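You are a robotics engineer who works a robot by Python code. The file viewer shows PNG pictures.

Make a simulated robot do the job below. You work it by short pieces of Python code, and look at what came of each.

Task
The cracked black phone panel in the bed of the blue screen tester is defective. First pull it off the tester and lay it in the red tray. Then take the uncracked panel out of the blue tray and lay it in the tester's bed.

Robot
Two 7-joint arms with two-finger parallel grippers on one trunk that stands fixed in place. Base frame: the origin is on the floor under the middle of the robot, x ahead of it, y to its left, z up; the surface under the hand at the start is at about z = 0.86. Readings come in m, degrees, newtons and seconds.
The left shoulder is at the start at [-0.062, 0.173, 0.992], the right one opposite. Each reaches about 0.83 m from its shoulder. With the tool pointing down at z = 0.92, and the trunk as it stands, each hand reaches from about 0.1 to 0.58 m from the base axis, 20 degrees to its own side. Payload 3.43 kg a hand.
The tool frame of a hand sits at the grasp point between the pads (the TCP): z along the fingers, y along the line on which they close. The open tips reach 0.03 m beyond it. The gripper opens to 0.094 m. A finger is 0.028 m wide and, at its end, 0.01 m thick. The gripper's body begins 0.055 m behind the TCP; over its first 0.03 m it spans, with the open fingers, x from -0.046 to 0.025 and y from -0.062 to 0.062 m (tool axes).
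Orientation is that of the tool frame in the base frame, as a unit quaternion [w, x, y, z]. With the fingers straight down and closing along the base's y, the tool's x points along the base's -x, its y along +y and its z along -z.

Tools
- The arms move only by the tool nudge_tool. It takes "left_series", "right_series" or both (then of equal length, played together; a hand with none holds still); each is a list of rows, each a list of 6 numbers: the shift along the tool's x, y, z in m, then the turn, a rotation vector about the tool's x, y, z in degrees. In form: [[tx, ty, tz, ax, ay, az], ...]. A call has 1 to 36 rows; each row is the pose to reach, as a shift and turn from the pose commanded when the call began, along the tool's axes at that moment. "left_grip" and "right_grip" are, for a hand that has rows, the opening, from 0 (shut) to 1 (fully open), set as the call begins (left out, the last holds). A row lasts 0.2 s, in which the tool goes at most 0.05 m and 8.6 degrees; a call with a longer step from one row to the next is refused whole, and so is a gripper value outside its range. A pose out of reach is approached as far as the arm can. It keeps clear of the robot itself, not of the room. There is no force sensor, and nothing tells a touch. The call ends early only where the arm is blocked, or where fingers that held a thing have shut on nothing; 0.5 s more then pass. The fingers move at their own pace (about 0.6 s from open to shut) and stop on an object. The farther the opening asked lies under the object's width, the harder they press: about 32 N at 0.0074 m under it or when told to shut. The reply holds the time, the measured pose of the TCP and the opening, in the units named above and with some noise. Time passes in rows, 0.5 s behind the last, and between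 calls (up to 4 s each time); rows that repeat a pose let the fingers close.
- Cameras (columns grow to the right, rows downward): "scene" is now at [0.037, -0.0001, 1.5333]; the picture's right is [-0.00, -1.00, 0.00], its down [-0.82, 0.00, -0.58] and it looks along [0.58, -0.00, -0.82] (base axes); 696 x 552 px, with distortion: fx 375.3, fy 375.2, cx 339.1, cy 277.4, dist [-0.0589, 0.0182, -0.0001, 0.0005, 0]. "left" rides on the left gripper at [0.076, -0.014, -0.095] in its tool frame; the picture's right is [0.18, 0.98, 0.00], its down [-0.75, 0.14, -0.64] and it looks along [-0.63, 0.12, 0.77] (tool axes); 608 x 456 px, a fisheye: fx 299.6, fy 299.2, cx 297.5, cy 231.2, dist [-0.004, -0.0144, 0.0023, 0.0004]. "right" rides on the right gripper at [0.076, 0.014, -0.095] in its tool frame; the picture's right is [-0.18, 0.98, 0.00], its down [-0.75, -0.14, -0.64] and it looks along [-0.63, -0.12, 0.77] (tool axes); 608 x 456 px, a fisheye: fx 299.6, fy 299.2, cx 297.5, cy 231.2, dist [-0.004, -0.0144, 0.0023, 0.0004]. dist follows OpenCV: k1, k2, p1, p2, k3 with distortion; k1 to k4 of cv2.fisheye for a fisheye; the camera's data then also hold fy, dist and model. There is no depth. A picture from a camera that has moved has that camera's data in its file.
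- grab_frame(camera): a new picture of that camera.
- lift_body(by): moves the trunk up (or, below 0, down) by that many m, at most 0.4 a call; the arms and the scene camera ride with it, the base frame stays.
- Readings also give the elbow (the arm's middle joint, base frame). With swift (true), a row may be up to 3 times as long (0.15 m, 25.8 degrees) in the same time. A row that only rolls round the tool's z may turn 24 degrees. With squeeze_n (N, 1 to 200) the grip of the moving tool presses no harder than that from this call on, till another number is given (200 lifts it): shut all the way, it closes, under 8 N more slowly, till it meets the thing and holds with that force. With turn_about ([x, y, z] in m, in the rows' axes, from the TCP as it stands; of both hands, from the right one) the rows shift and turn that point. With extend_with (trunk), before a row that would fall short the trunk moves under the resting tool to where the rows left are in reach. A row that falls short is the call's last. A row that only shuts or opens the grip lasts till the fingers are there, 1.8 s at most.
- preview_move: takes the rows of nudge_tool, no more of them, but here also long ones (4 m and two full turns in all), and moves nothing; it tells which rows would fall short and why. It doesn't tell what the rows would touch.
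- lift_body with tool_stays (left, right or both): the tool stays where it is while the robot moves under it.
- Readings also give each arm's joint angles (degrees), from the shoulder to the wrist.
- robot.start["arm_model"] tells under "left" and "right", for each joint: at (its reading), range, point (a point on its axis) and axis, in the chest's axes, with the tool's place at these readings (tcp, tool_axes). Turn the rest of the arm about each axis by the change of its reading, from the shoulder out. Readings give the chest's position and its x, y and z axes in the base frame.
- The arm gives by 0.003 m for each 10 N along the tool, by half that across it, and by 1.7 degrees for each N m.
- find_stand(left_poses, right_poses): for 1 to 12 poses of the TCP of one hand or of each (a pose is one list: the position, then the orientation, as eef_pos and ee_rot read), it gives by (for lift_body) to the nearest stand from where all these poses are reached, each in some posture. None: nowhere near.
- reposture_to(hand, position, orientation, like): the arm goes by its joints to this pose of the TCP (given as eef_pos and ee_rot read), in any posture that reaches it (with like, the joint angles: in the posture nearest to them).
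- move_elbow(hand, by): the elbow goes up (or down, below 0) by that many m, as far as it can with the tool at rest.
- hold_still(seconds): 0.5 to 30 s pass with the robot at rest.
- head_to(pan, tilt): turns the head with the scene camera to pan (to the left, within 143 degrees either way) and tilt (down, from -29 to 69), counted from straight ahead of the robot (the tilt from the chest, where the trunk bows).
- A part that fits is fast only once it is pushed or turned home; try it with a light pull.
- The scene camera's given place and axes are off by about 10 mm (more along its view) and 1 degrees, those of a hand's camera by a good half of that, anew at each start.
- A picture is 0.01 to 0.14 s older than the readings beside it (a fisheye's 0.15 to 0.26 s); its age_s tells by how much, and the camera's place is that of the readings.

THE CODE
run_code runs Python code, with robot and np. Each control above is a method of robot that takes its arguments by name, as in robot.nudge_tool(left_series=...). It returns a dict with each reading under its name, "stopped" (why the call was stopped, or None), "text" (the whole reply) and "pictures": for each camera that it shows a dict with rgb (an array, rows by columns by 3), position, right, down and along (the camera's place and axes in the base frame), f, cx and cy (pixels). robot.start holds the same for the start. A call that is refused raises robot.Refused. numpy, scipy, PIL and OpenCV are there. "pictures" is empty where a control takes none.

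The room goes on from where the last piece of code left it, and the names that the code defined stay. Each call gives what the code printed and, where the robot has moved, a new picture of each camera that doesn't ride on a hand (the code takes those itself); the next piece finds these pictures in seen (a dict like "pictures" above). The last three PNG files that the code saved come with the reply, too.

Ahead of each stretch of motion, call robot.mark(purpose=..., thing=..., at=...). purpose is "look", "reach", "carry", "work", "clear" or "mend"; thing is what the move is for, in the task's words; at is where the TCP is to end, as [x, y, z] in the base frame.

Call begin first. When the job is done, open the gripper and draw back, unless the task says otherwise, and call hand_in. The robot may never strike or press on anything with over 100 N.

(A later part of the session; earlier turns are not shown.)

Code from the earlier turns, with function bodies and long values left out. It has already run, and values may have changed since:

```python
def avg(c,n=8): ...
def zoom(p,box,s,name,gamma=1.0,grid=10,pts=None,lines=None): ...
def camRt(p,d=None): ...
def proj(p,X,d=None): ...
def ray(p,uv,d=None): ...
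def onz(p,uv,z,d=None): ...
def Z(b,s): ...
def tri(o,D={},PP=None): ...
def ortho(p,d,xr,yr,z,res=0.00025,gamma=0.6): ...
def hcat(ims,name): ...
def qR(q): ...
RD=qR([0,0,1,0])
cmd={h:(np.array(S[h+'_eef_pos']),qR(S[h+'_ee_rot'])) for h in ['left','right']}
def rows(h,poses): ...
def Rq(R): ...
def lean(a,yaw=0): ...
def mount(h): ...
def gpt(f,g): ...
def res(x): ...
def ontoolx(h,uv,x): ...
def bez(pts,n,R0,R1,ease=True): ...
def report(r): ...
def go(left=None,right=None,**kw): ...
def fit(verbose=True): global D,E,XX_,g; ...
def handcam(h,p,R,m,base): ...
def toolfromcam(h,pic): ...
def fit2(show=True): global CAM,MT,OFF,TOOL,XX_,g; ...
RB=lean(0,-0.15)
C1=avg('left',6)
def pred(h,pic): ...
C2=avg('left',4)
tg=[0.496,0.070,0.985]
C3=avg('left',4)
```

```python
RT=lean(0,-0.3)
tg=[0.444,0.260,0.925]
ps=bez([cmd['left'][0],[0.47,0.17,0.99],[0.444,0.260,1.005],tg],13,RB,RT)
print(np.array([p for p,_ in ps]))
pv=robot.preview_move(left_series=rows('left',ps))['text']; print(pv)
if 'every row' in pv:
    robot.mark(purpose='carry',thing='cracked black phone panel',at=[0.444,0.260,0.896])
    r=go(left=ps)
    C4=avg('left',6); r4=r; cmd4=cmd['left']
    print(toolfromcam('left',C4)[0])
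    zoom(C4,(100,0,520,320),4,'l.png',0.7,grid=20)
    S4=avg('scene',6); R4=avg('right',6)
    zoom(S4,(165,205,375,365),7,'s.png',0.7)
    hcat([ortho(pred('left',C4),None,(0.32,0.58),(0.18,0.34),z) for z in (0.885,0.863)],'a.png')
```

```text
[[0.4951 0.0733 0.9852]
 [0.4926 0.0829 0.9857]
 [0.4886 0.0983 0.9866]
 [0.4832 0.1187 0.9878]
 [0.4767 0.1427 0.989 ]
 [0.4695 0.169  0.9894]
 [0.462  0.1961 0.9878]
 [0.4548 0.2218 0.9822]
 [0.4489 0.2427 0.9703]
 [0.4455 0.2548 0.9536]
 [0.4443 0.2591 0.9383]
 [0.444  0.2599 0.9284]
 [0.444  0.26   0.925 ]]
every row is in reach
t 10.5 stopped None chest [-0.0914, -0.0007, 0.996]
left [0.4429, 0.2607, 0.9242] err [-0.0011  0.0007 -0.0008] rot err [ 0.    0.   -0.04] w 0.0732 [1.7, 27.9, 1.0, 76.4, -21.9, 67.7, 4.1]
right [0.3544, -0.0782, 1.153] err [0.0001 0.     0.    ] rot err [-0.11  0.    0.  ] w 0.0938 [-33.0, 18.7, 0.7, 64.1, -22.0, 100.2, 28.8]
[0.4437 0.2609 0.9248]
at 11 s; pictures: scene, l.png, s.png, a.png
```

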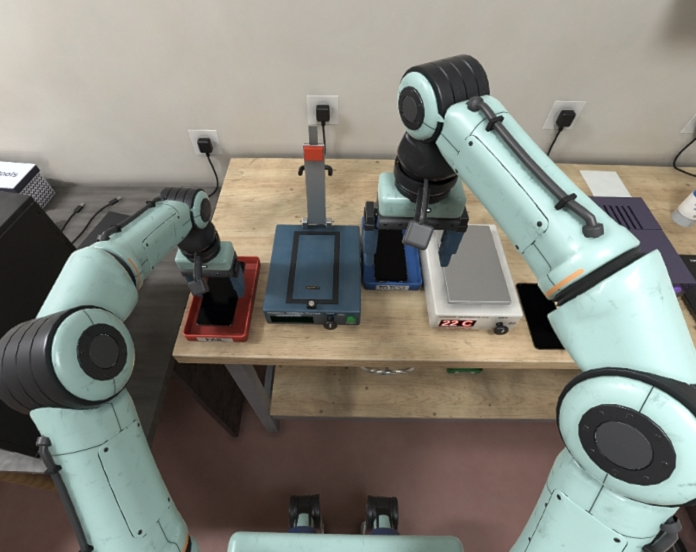

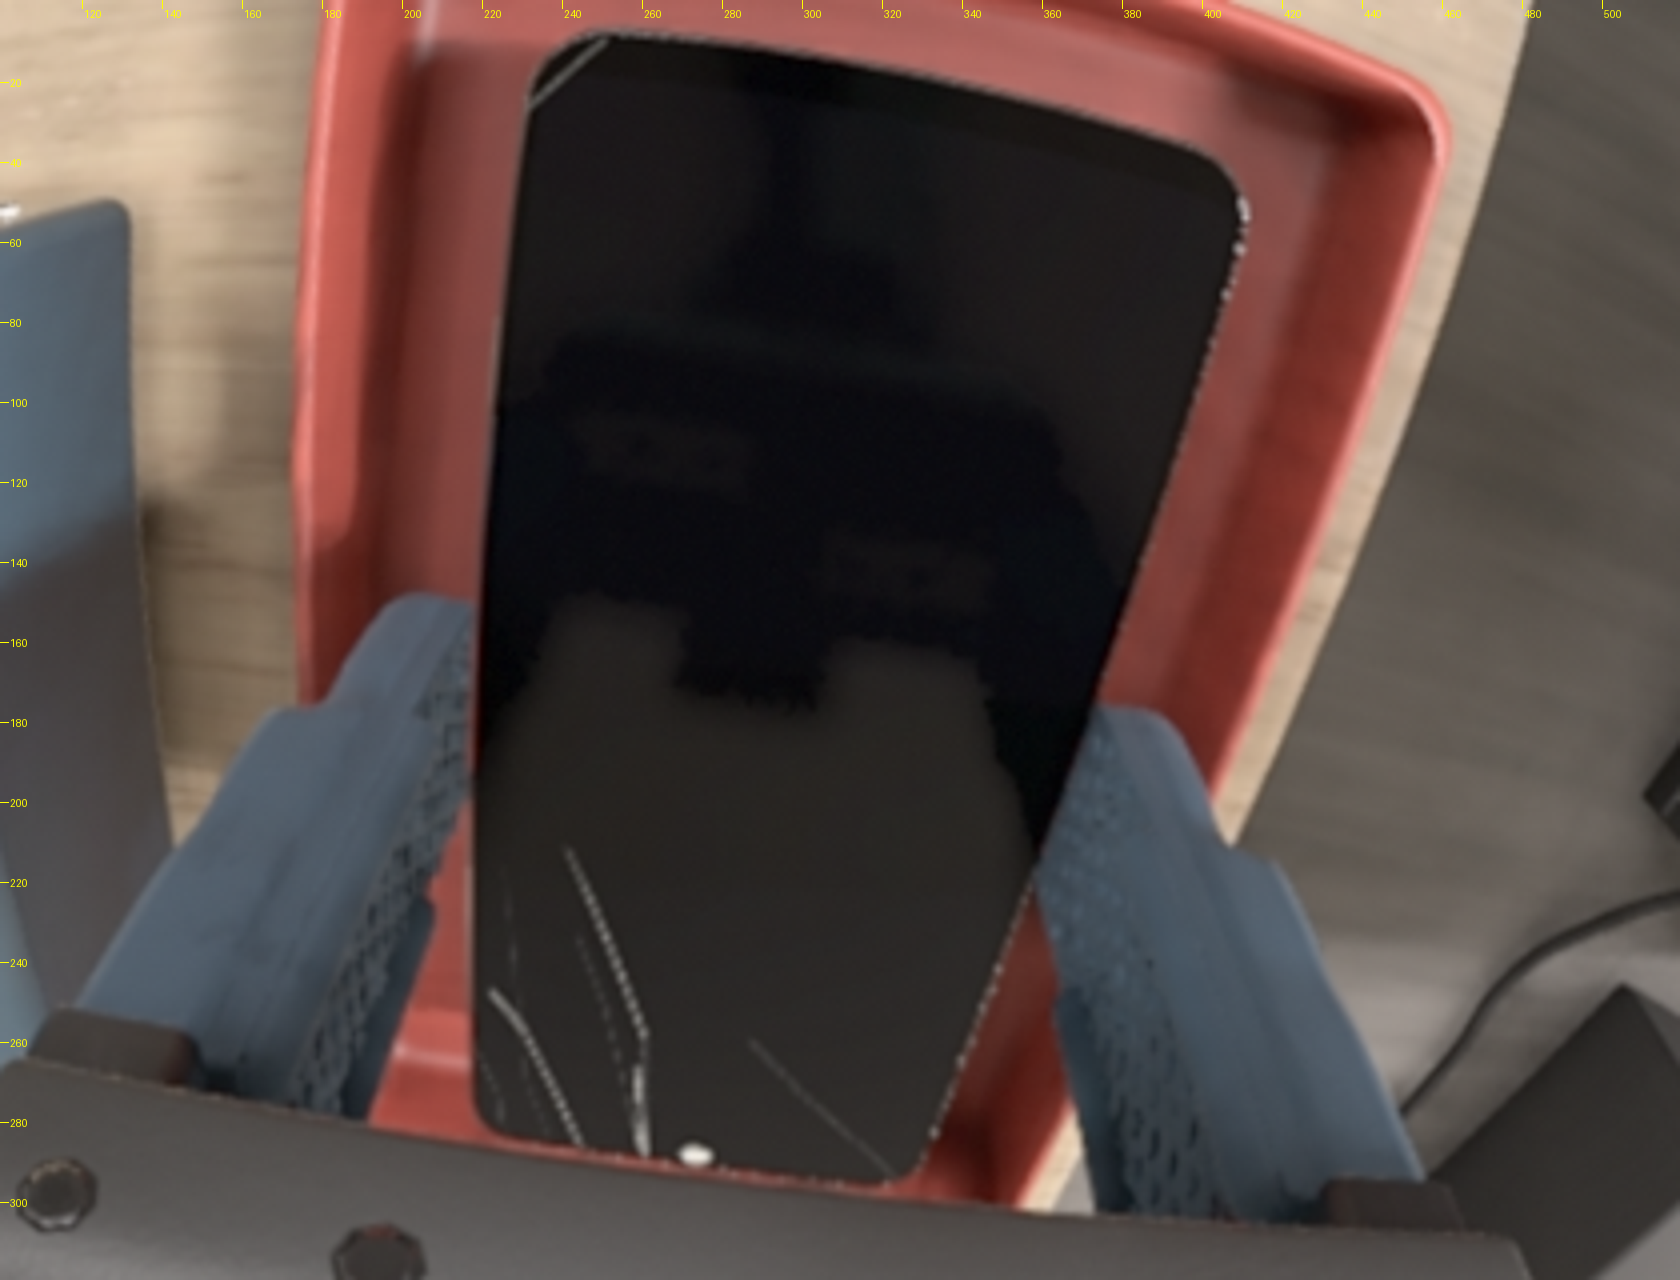

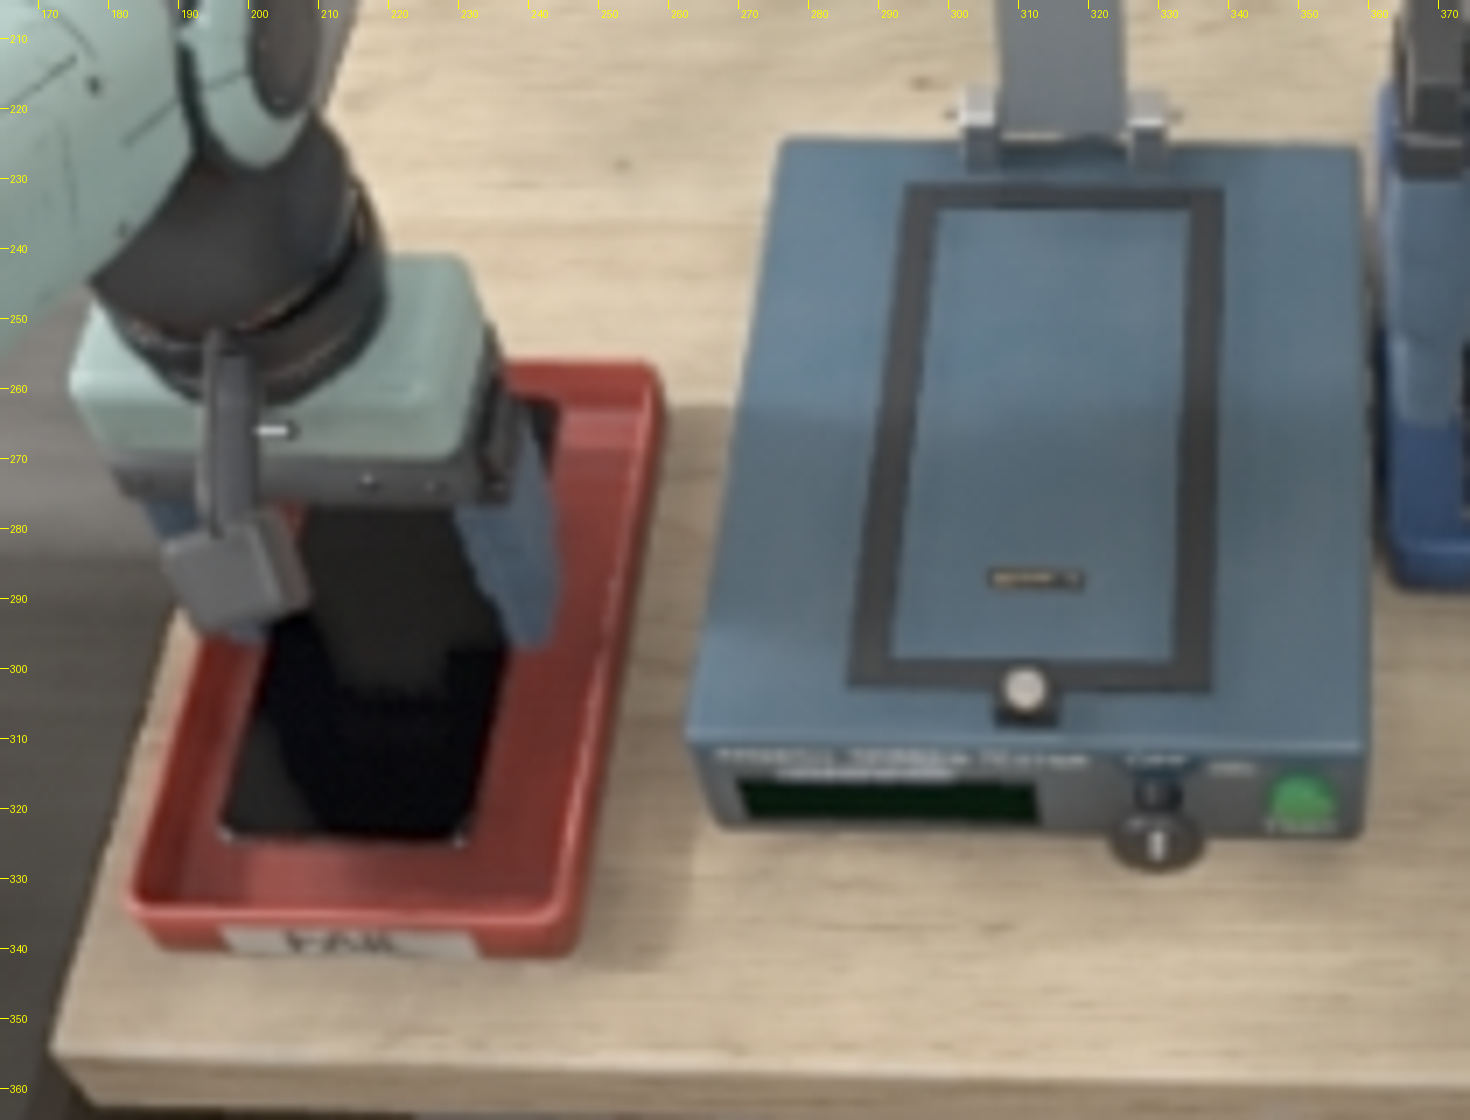

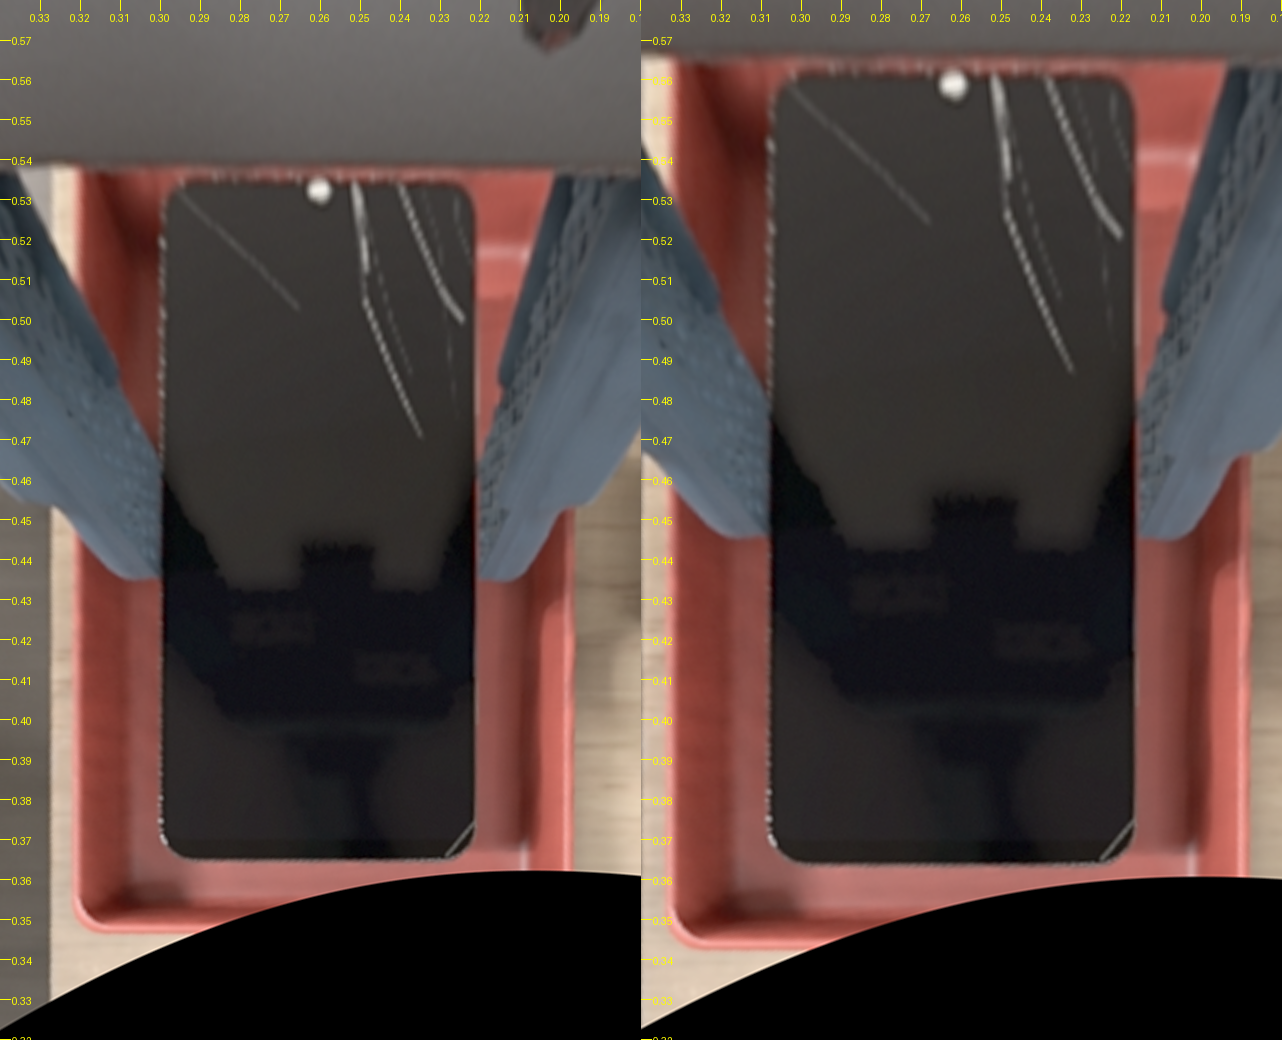

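```python
tg=[0.4445,0.2595,0.8962]
robot.mark(purpose='carry',thing='cracked black phone panel',at=tg)
r=go(left=bez([cmd['left'][0],tg],6,RT,RT))
C5=avg('left',4)
print(toolfromcam('left',C5)[0])
zoom(C5,(100,0,520,320),4,'l.png',0.7,grid=20)
hcat([ortho(pred('left',c),None,(0.32,0.58),(0.18,0.34),0.8635) for c in (C5,)],'a.png')
```

```text
t 12.0 stopped None chest [-0.0915, -0.0007, 0.996]
left [0.445, 0.2595, 0.8976] err [0.0005 0.     0.0014] rot err [-0.   -0.11 -0.16] w 0.0732 [2.4, 29.5, 0.6, 78.7, -22.2, 63.5, 4.6]
right [0.3543, -0.0782, 1.153] err [0. 0. 0.] rot err [-0.11  0.    0.  ] w 0.0938 [-33.0, 18.7, 0.7, 64.1, -22.0, 100.2, 28.8]
[0.4454 0.2587 0.8966]
at 12 s; pictures: scene, l.png, a.png
```

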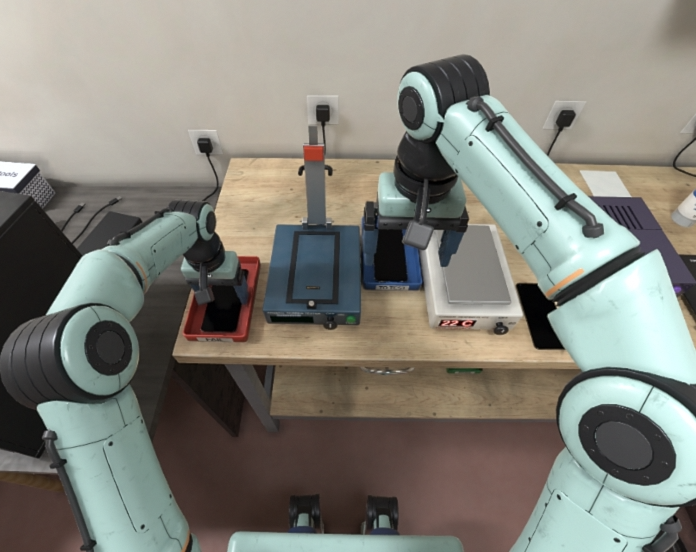

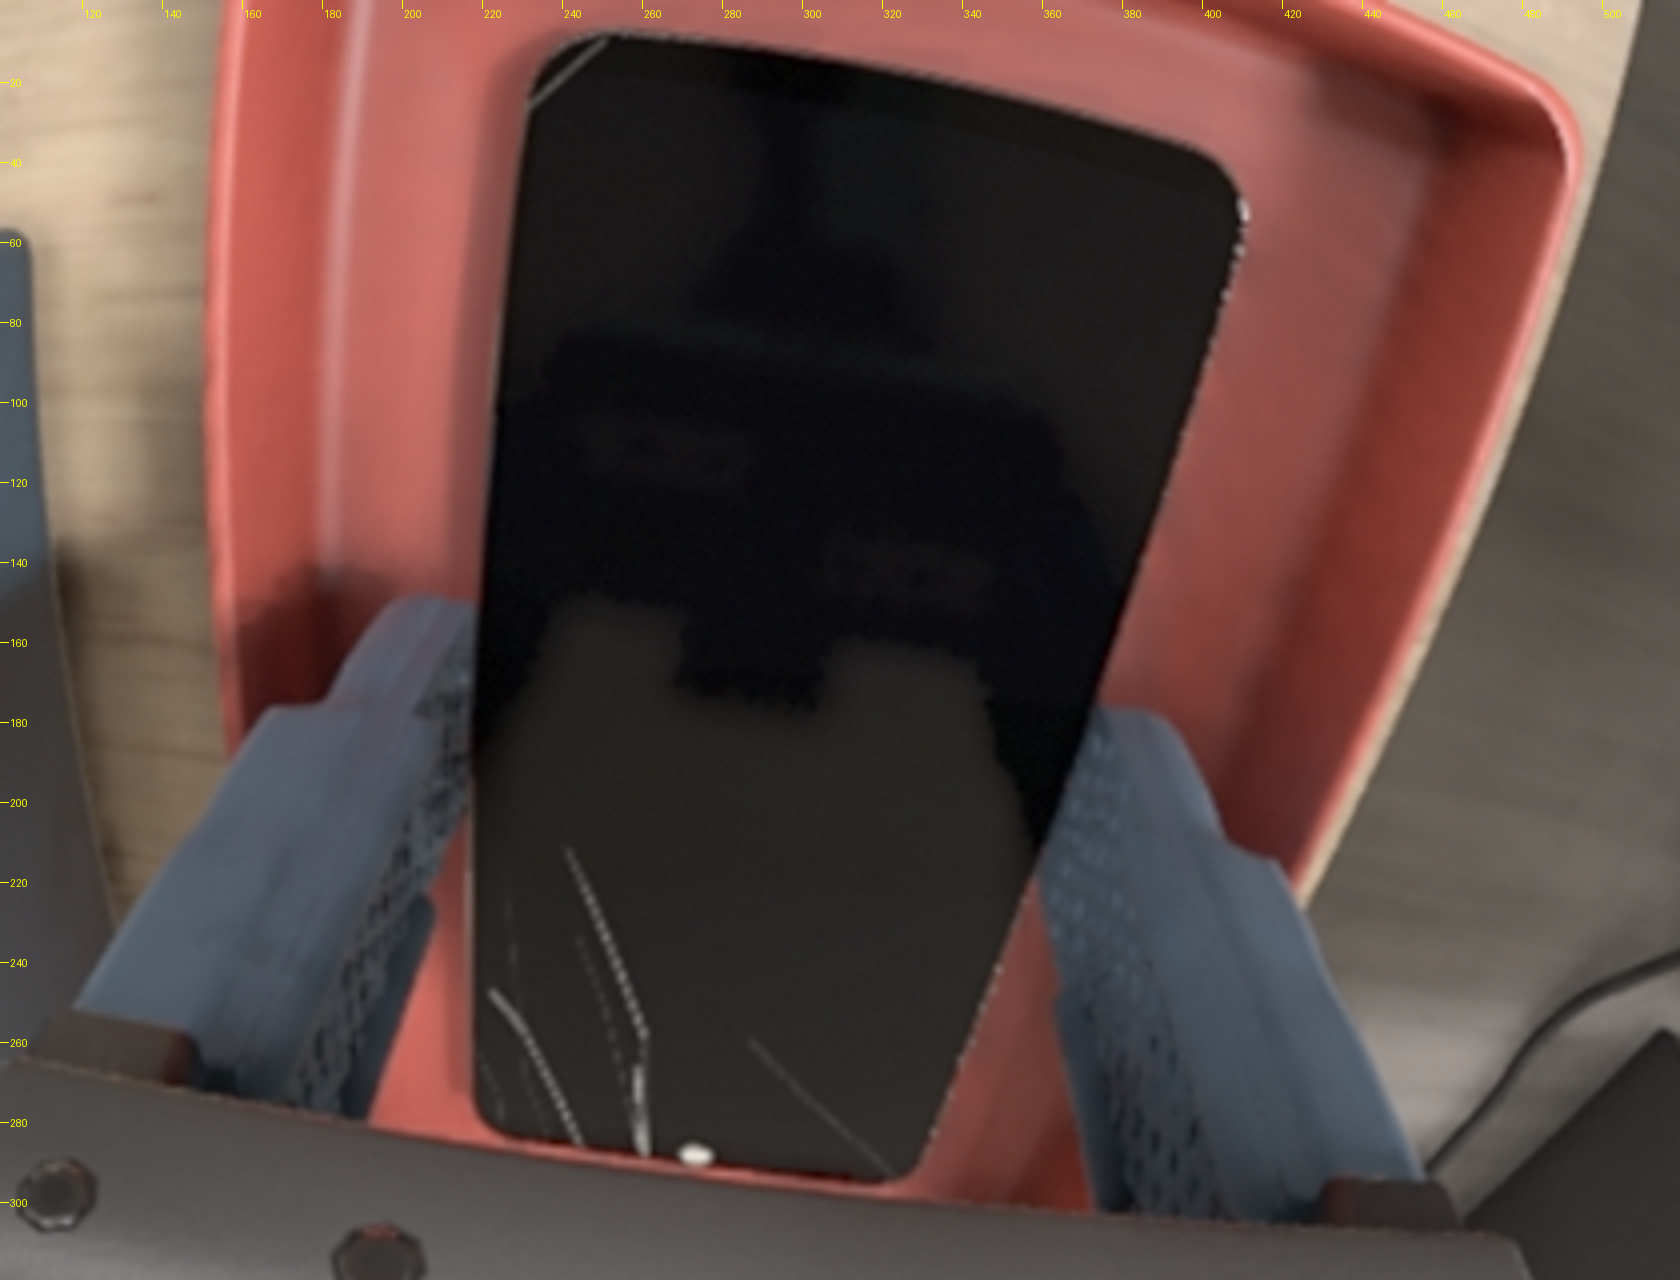

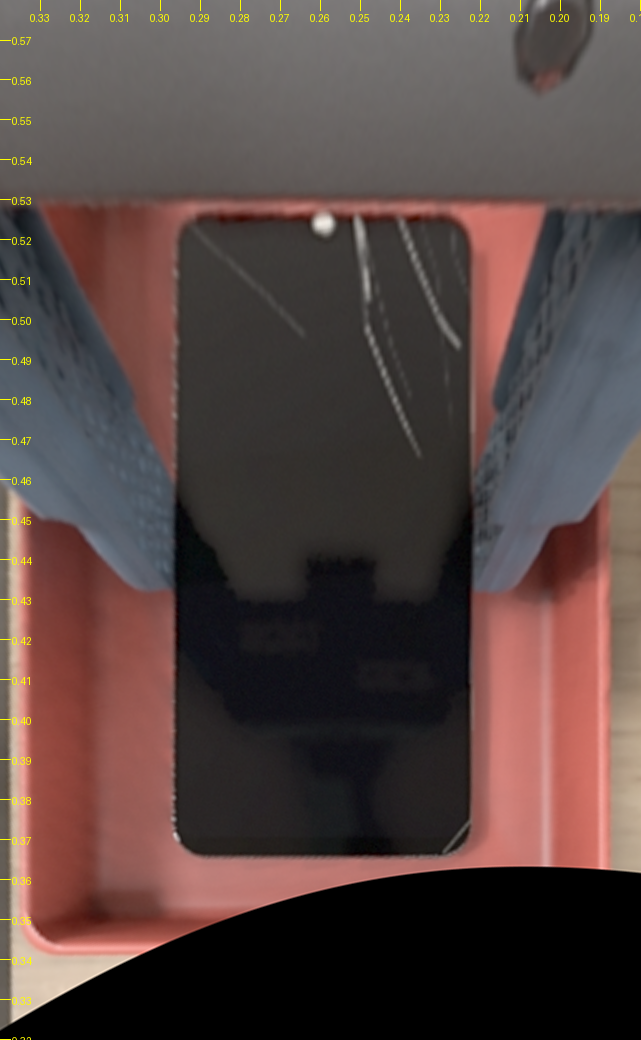

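```python
robot.mark(purpose='clear',thing='cracked black phone panel',at=[0.4445,0.2595,0.947])
r=go(left=[cmd['left']],left_grip=0.084/0.094)
if r['left_grip_width']>0.081:
    r=robot.lift_body(by=0.05,tool_stays='right'); print(r['text'])
    C6=avg('left',4)
    zoom(C6,(100,0,520,320),4,'l.png',0.7,grid=20)
```

```text
t 12.6 stopped None chest [-0.0914, -0.0007, 0.9959]
left [0.4449, 0.2587, 0.8971] err [ 0.0004 -0.0008  0.0009] rot err [ 0.11 -0.23 -0.27] w 0.0841 [2.4, 29.5, 0.6, 79.0, -22.3, 63.1, 4.7]
right [0.3543, -0.0782, 1.153] err [0. 0. 0.] rot err [-0.11  0.    0.  ] w 0.0938 [-33.0, 18.7, 0.7, 64.1, -22.0, 100.2, 28.8]
t: 14.3
left_eef_pos: [0.4432, 0.2591, 0.9448]
left_ee_rot: [0.002, 0.005, 1.0, 0.001]
left_grip_width: 0.0841
left_joint angles: [-0.1, 28.1, -5.2, 87.8, -20.1, 58.2, 3.9]
left_elbow: [0.1715, 0.2689, 1.2816]
right_eef_pos: [0.3539, -0.0784, 1.1525]
right_ee_rot: [0.0, 0.0, 1.0, -0.001]
right_grip_width: 0.0938
right_joint angles: [-30.7, 14.3, -0.5, 84.4, -20.0, 86.9, 31.4]
right_elbow: [0.0933, -0.223, 1.3402]
trunk travel left (down, up): [-0.319, 0.016]
chest position: [-0.0638, 0.0006, 1.0498]
chest axes: [[0.9953, 0.0, -0.0965], [0.0, 1.0, 0.0], [0.0965, 0.0, 0.9953]]
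head pan, tilt: [-0.1, 54.9]
at 14 s; pictures: scene, l.png
```

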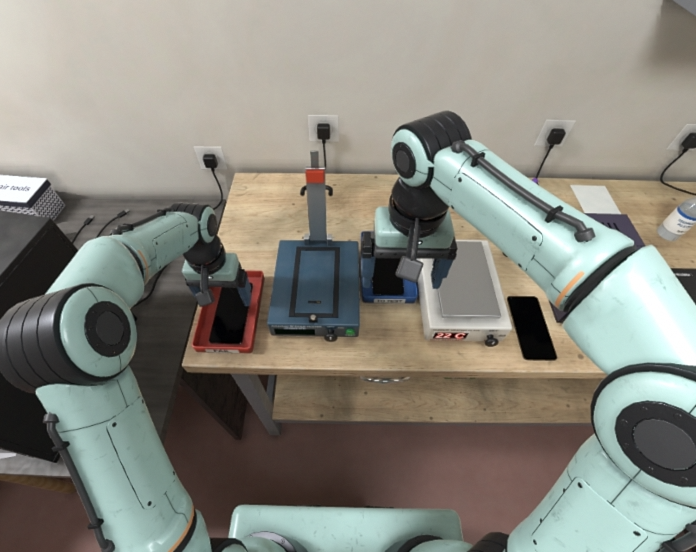

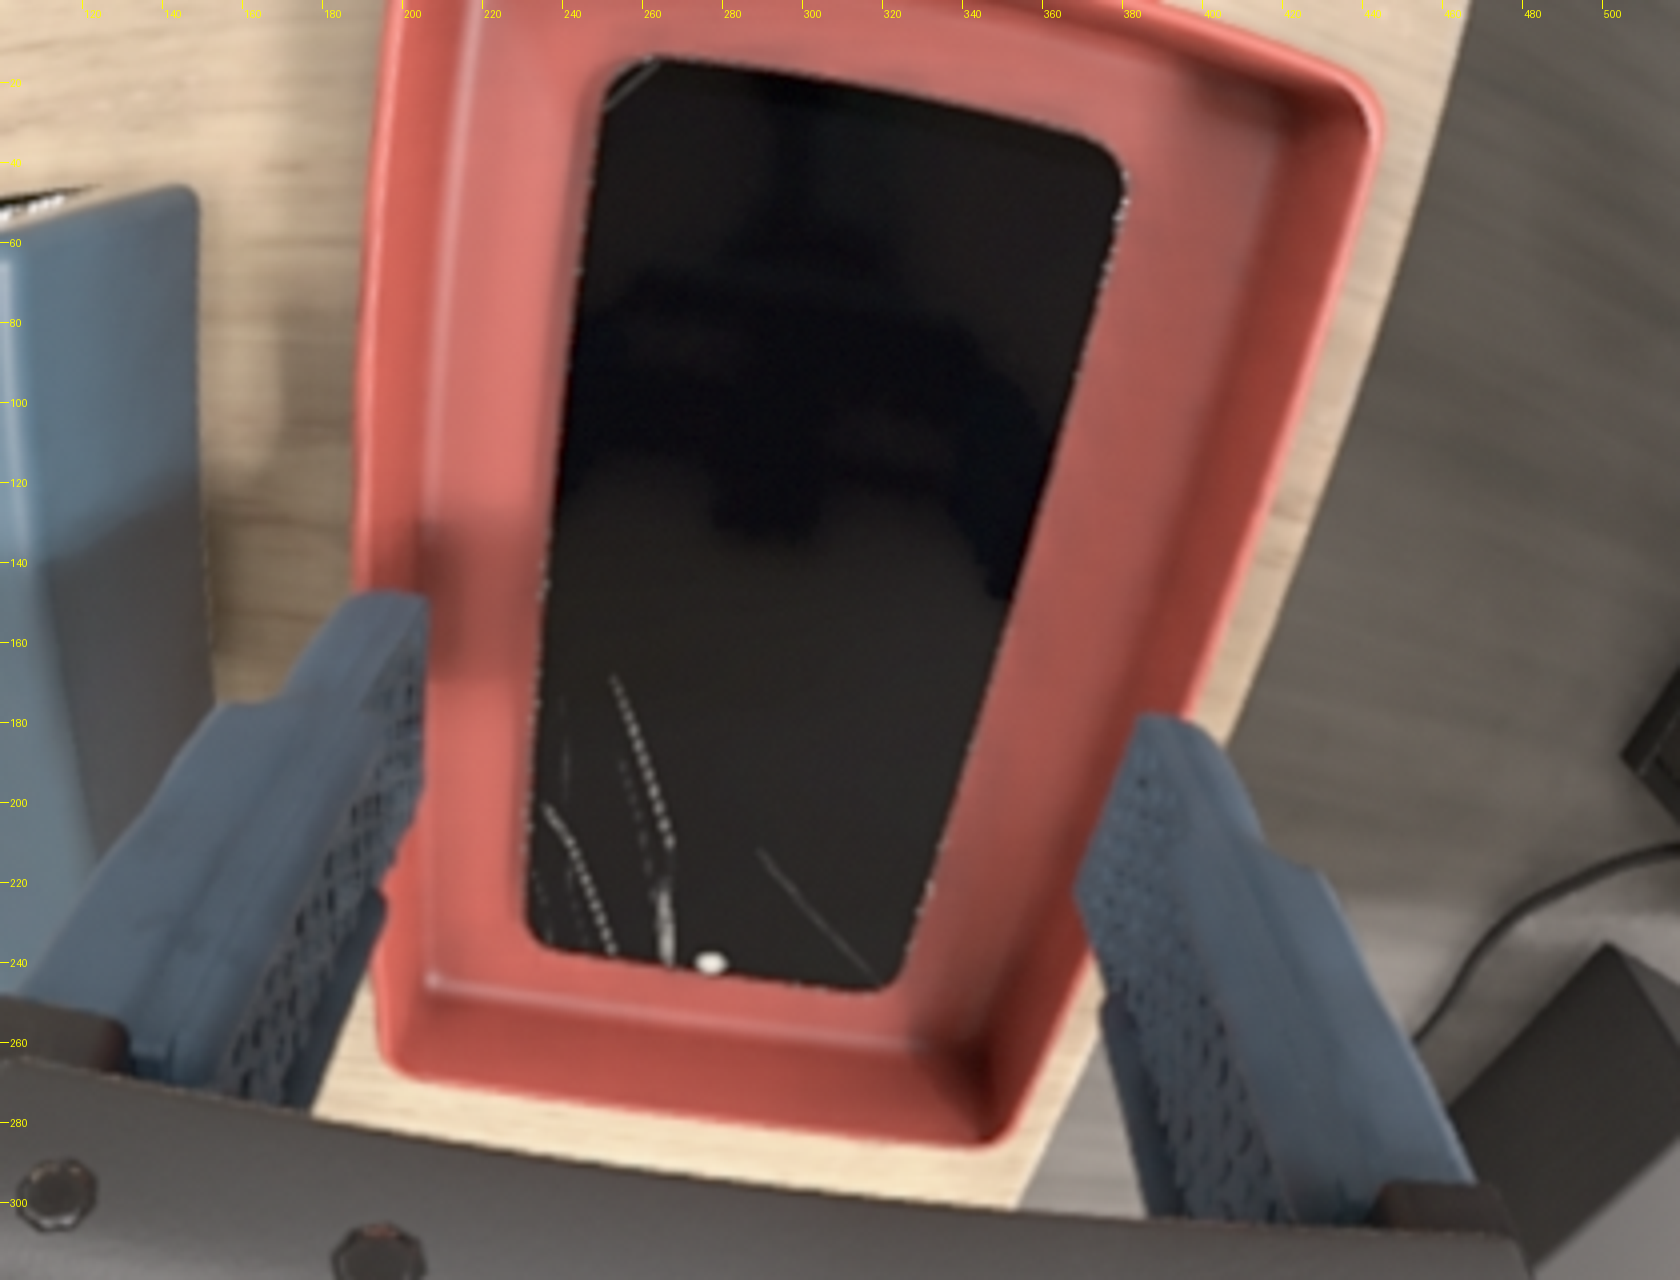

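```python
cmd['left']=(np.array(r['left_eef_pos']),qR(r['left_ee_rot']))
rL=r
for x in [0.555,0.56,0.565,0.57]:
    print(x,robot.preview_move(right_series=rows('right',[([x-0.02,-0.096,1.0],RD),([x,-0.096,0.96],RD),([x,-0.096,0.895],RD),([x,-0.096,0.96],RD),([x-0.015,-0.09,0.985],RD),([x-0.078,0.07,0.985],RD),([x-0.078,0.07,0.95],RD)]))['text'][:200])
for nm,o in {'hpTopNL':{'scene':(433.5,315),'right':(218,131)},'hpTopNR':{'scene':(523.5,316),'right':(110,166)},'plateNL':{'scene':(448,300.5),'right':(201,158.5)},'plateNR':{'scene':(510.5,301.5),'right':(124,180)},'plateFL':{'left':(24,241),'right':(249,272)}}.items(): print(nm,tri(o,{},CAM))
hcat([ortho(CAM[c],None,(0.46,0.72),(-0.18,-0.03),0.868) for c in ['right','left','left2']],'b.png')
```

```text
0.555 every row is in reach
0.56 every row is in reach
0.565 every row is in reach
0.57 every row is in reach
hpTopNL [ 0.3771 -0.1631  0.9263]
hpTopNR [ 0.3843 -0.3411  0.9117]
plateNL [ 0.3993 -0.189   0.9422]
plateNR [ 0.403  -0.3116  0.9337]
plateFL [ 0.6041 -0.1949  0.9286]
at 14 s; pictures: scene, b.png
```

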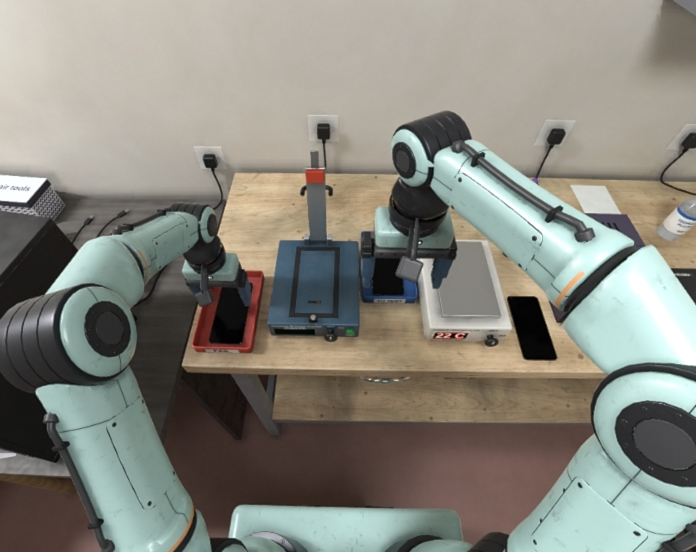

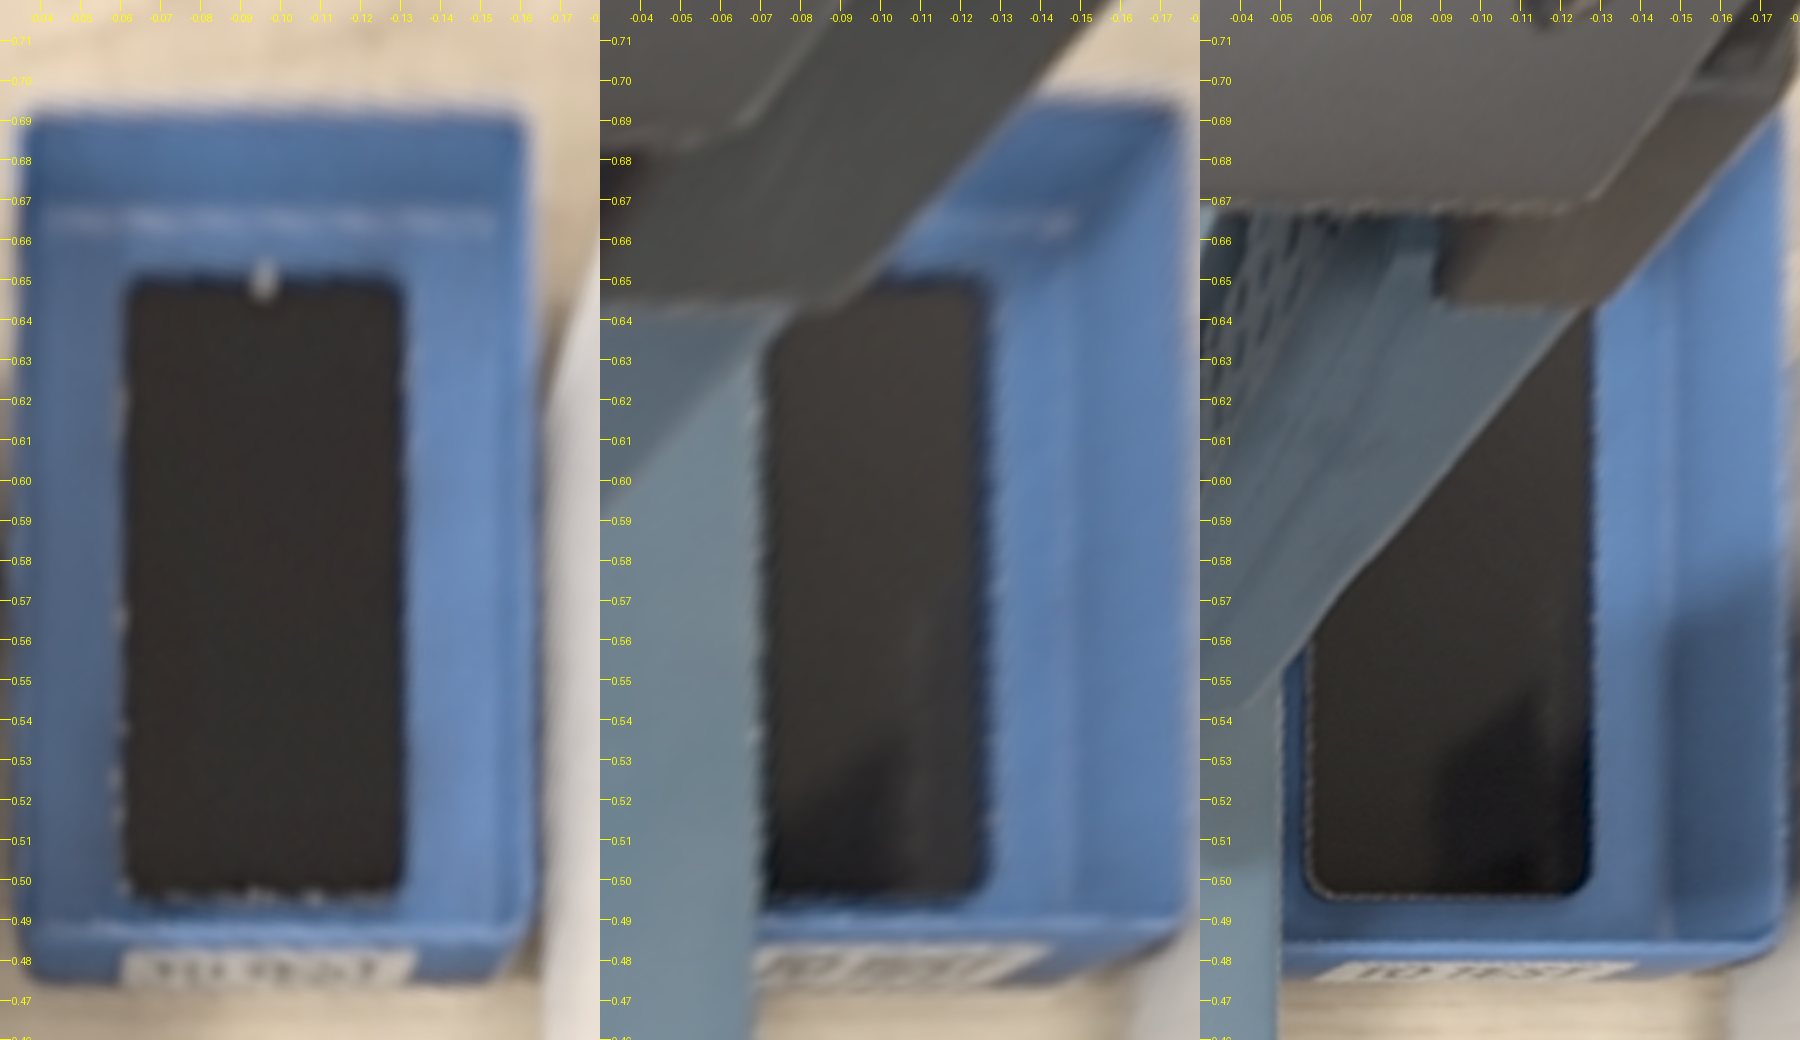

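```python
RG=lean(0,-0.2)
tg=[0.563,-0.0962,0.93]
n=14
pr=bez([cmd['right'][0],[0.47,-0.09,1.08],[0.563,-0.0962,1.01],tg],n,RD,RG)
pl=bez([cmd['left'][0],[0.44,0.26,1.0],[0.40,0.26,1.03]],n,cmd['left'][1],RD)
pv=robot.preview_move(left_series=rows('left',pl),right_series=rows('right',pr))['text']; print(pv)
if 'every row' in pv:
    robot.mark(purpose='reach',thing='uncracked panel in the blue tray',at=[0.563,-0.0962,0.896])
    r=go(left=pl,right=pr,right_grip=0.084/0.094)
    G1=avg('right',8); rG1=r; cG1=cmd['right']
    print(toolfromcam('right',G1)[0])
    zoom(G1,(100,0,608,320),3,'r.png',0.7,grid=20)
    hcat([ortho(pred('right',G1),None,(0.46,0.70),(-0.18,-0.02),z) for z in (0.885,0.868)],'a.png')
```

```text
every row is in reach
t 17.8 stopped None chest [-0.0637, 0.0006, 1.0499]
left [0.4018, 0.2612, 1.0307] err [0.0018 0.0012 0.0007] rot err [-0.    0.34  0.  ] w 0.0841 [-3.4, 15.7, -4.6, 91.4, -20.1, 68.2, 4.8]
right [0.5634, -0.0961, 0.9304] err [0.0004 0.0001 0.0004] rot err [-0.11  0.11  0.2 ] w 0.0841 [-12.9, 61.6, -3.4, 37.5, -18.0, 79.8, 13.3]
[ 0.5647 -0.0963  0.9297]
at 18 s; pictures: scene, r.png, a.png
```

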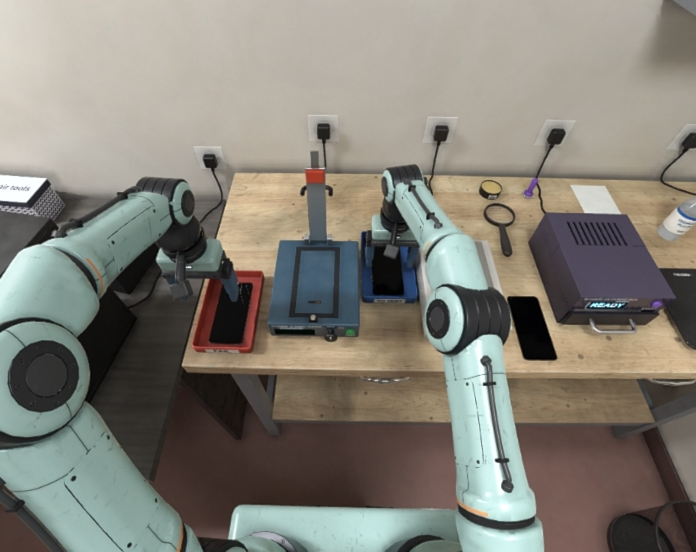

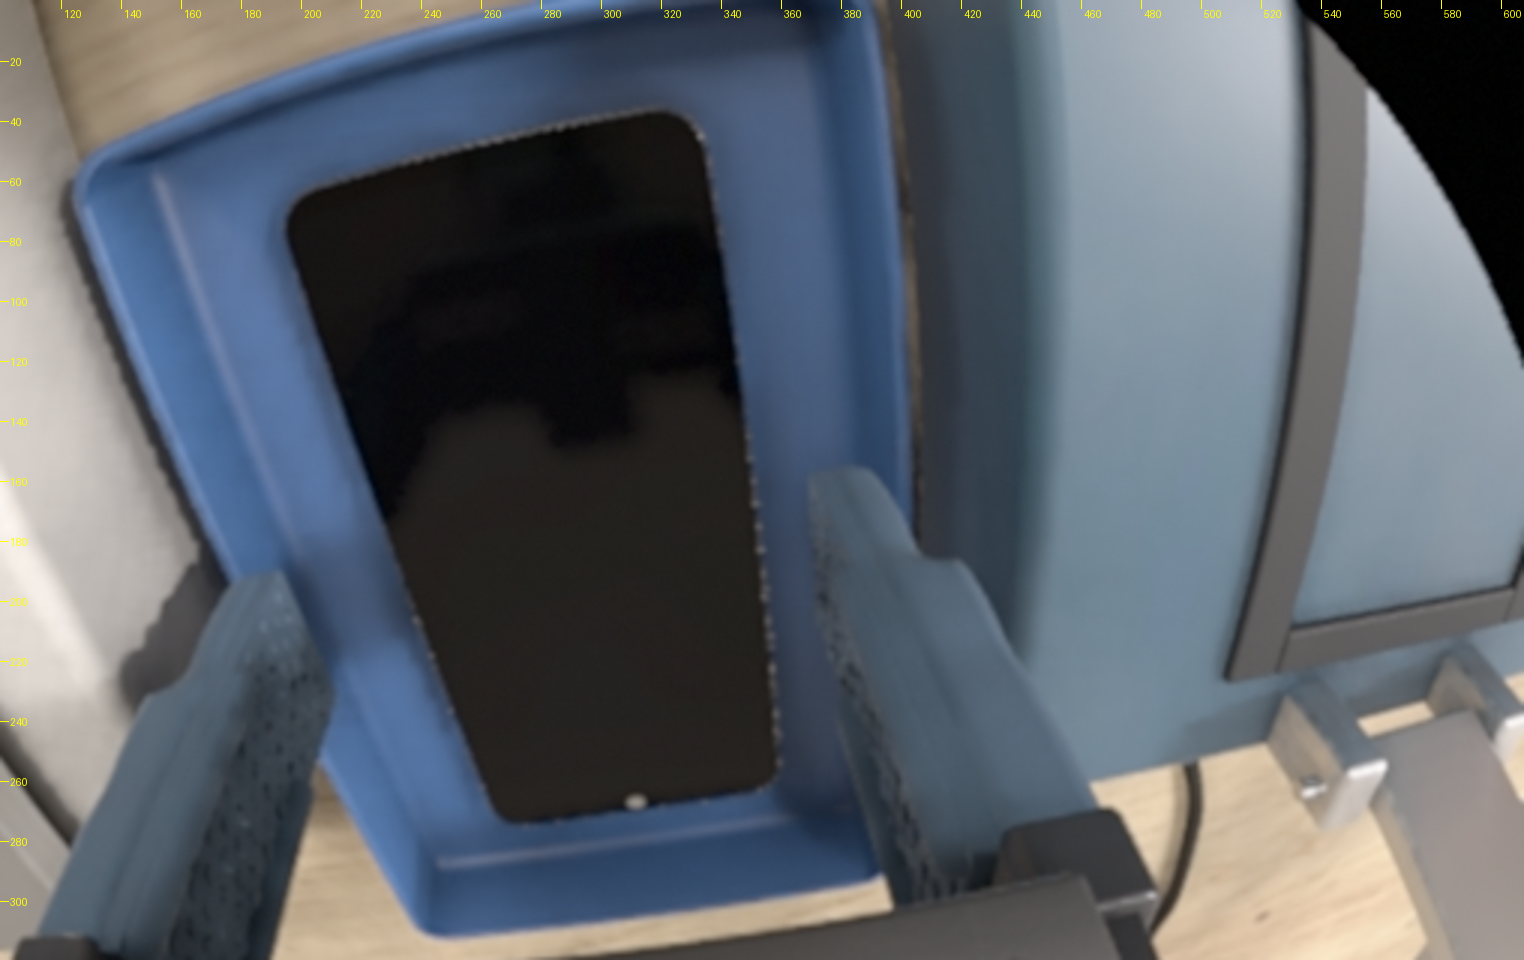

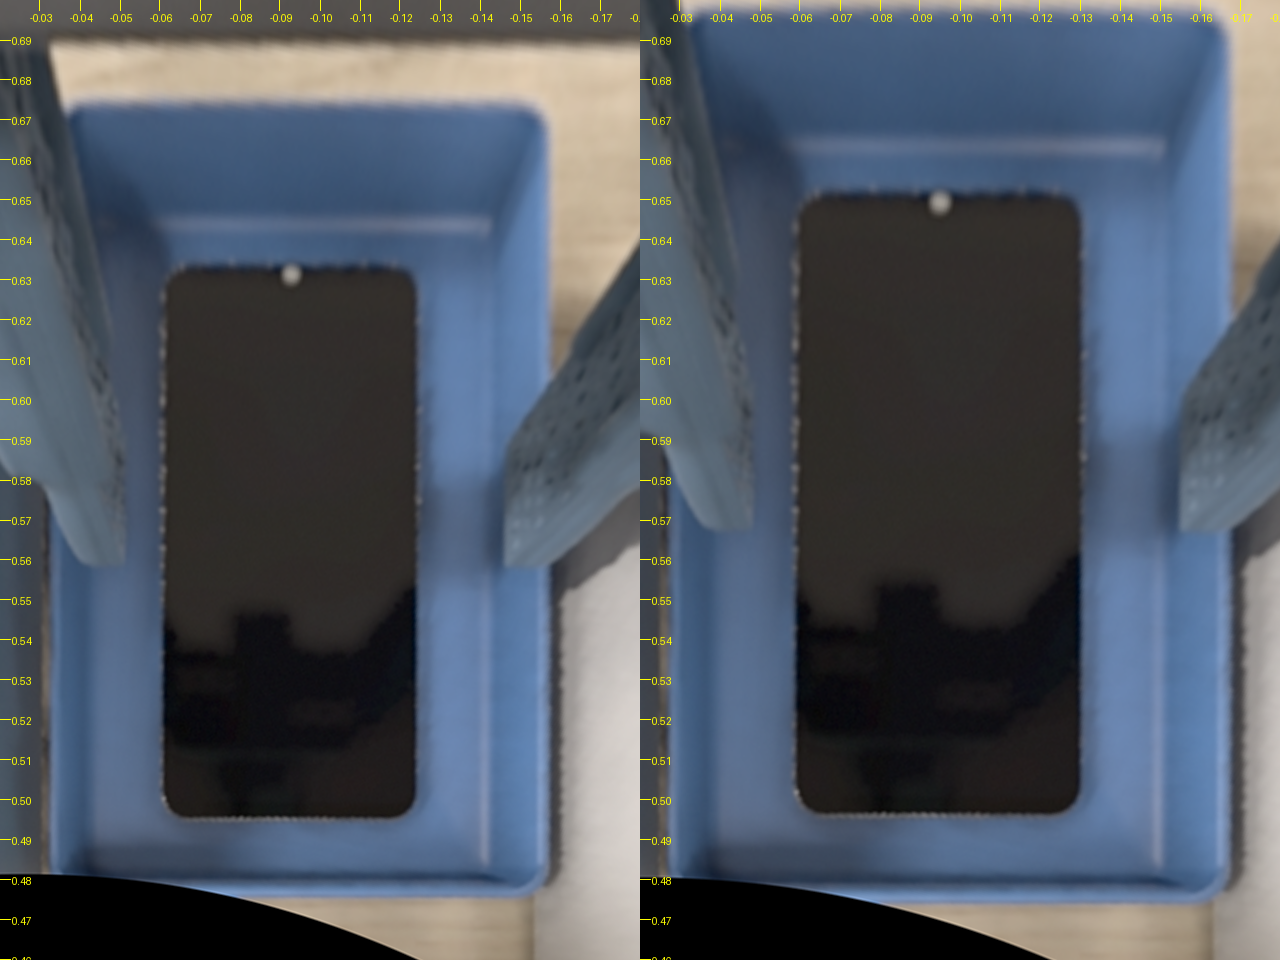

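```python
RG=lean(0,-0.1)
tg=[0.565,-0.0951,0.8956]
robot.mark(purpose='reach',thing='uncracked panel in the blue tray',at=tg)
r=go(right=bez([cmd['right'][0],[0.565,-0.0951,0.915],tg],6,cmd['right'][1],RG))
G2=avg('right',6); rG2=r; cG2=cmd['right']
print(toolfromcam('right',G2)[0])
zoom(G2,(100,0,520,320),4,'r.png',0.7,grid=20)
def toolview(h,pic,zt,res=0.0002): return ortho(handcam(h,np.zeros(3),RD,MT[h],pic),None,(-0.10,0.11),(-0.07,0.07),-zt,res=res)
hcat([toolview('left',C5,0.030),toolview('right',G2,0.030)],'a.png')
```

```text
t 19.4 stopped None chest [-0.0637, 0.0006, 1.0498]
left [0.4018, 0.2611, 1.0308] err [0.0018 0.0011 0.0008] rot err [-0.    0.34  0.  ] w 0.0841 [-3.4, 15.7, -4.6, 91.4, -20.1, 68.3, 4.8]
right [0.5663, -0.0949, 0.8952] err [ 0.0013  0.0002 -0.0004] rot err [-0.11  0.    0.1 ] w 0.0841 [-11.9, 63.8, -3.6, 39.1, -18.0, 75.8, 13.7]
[ 0.5672 -0.0951  0.8957]
at 19 s; pictures: scene, r.png, a.png
```

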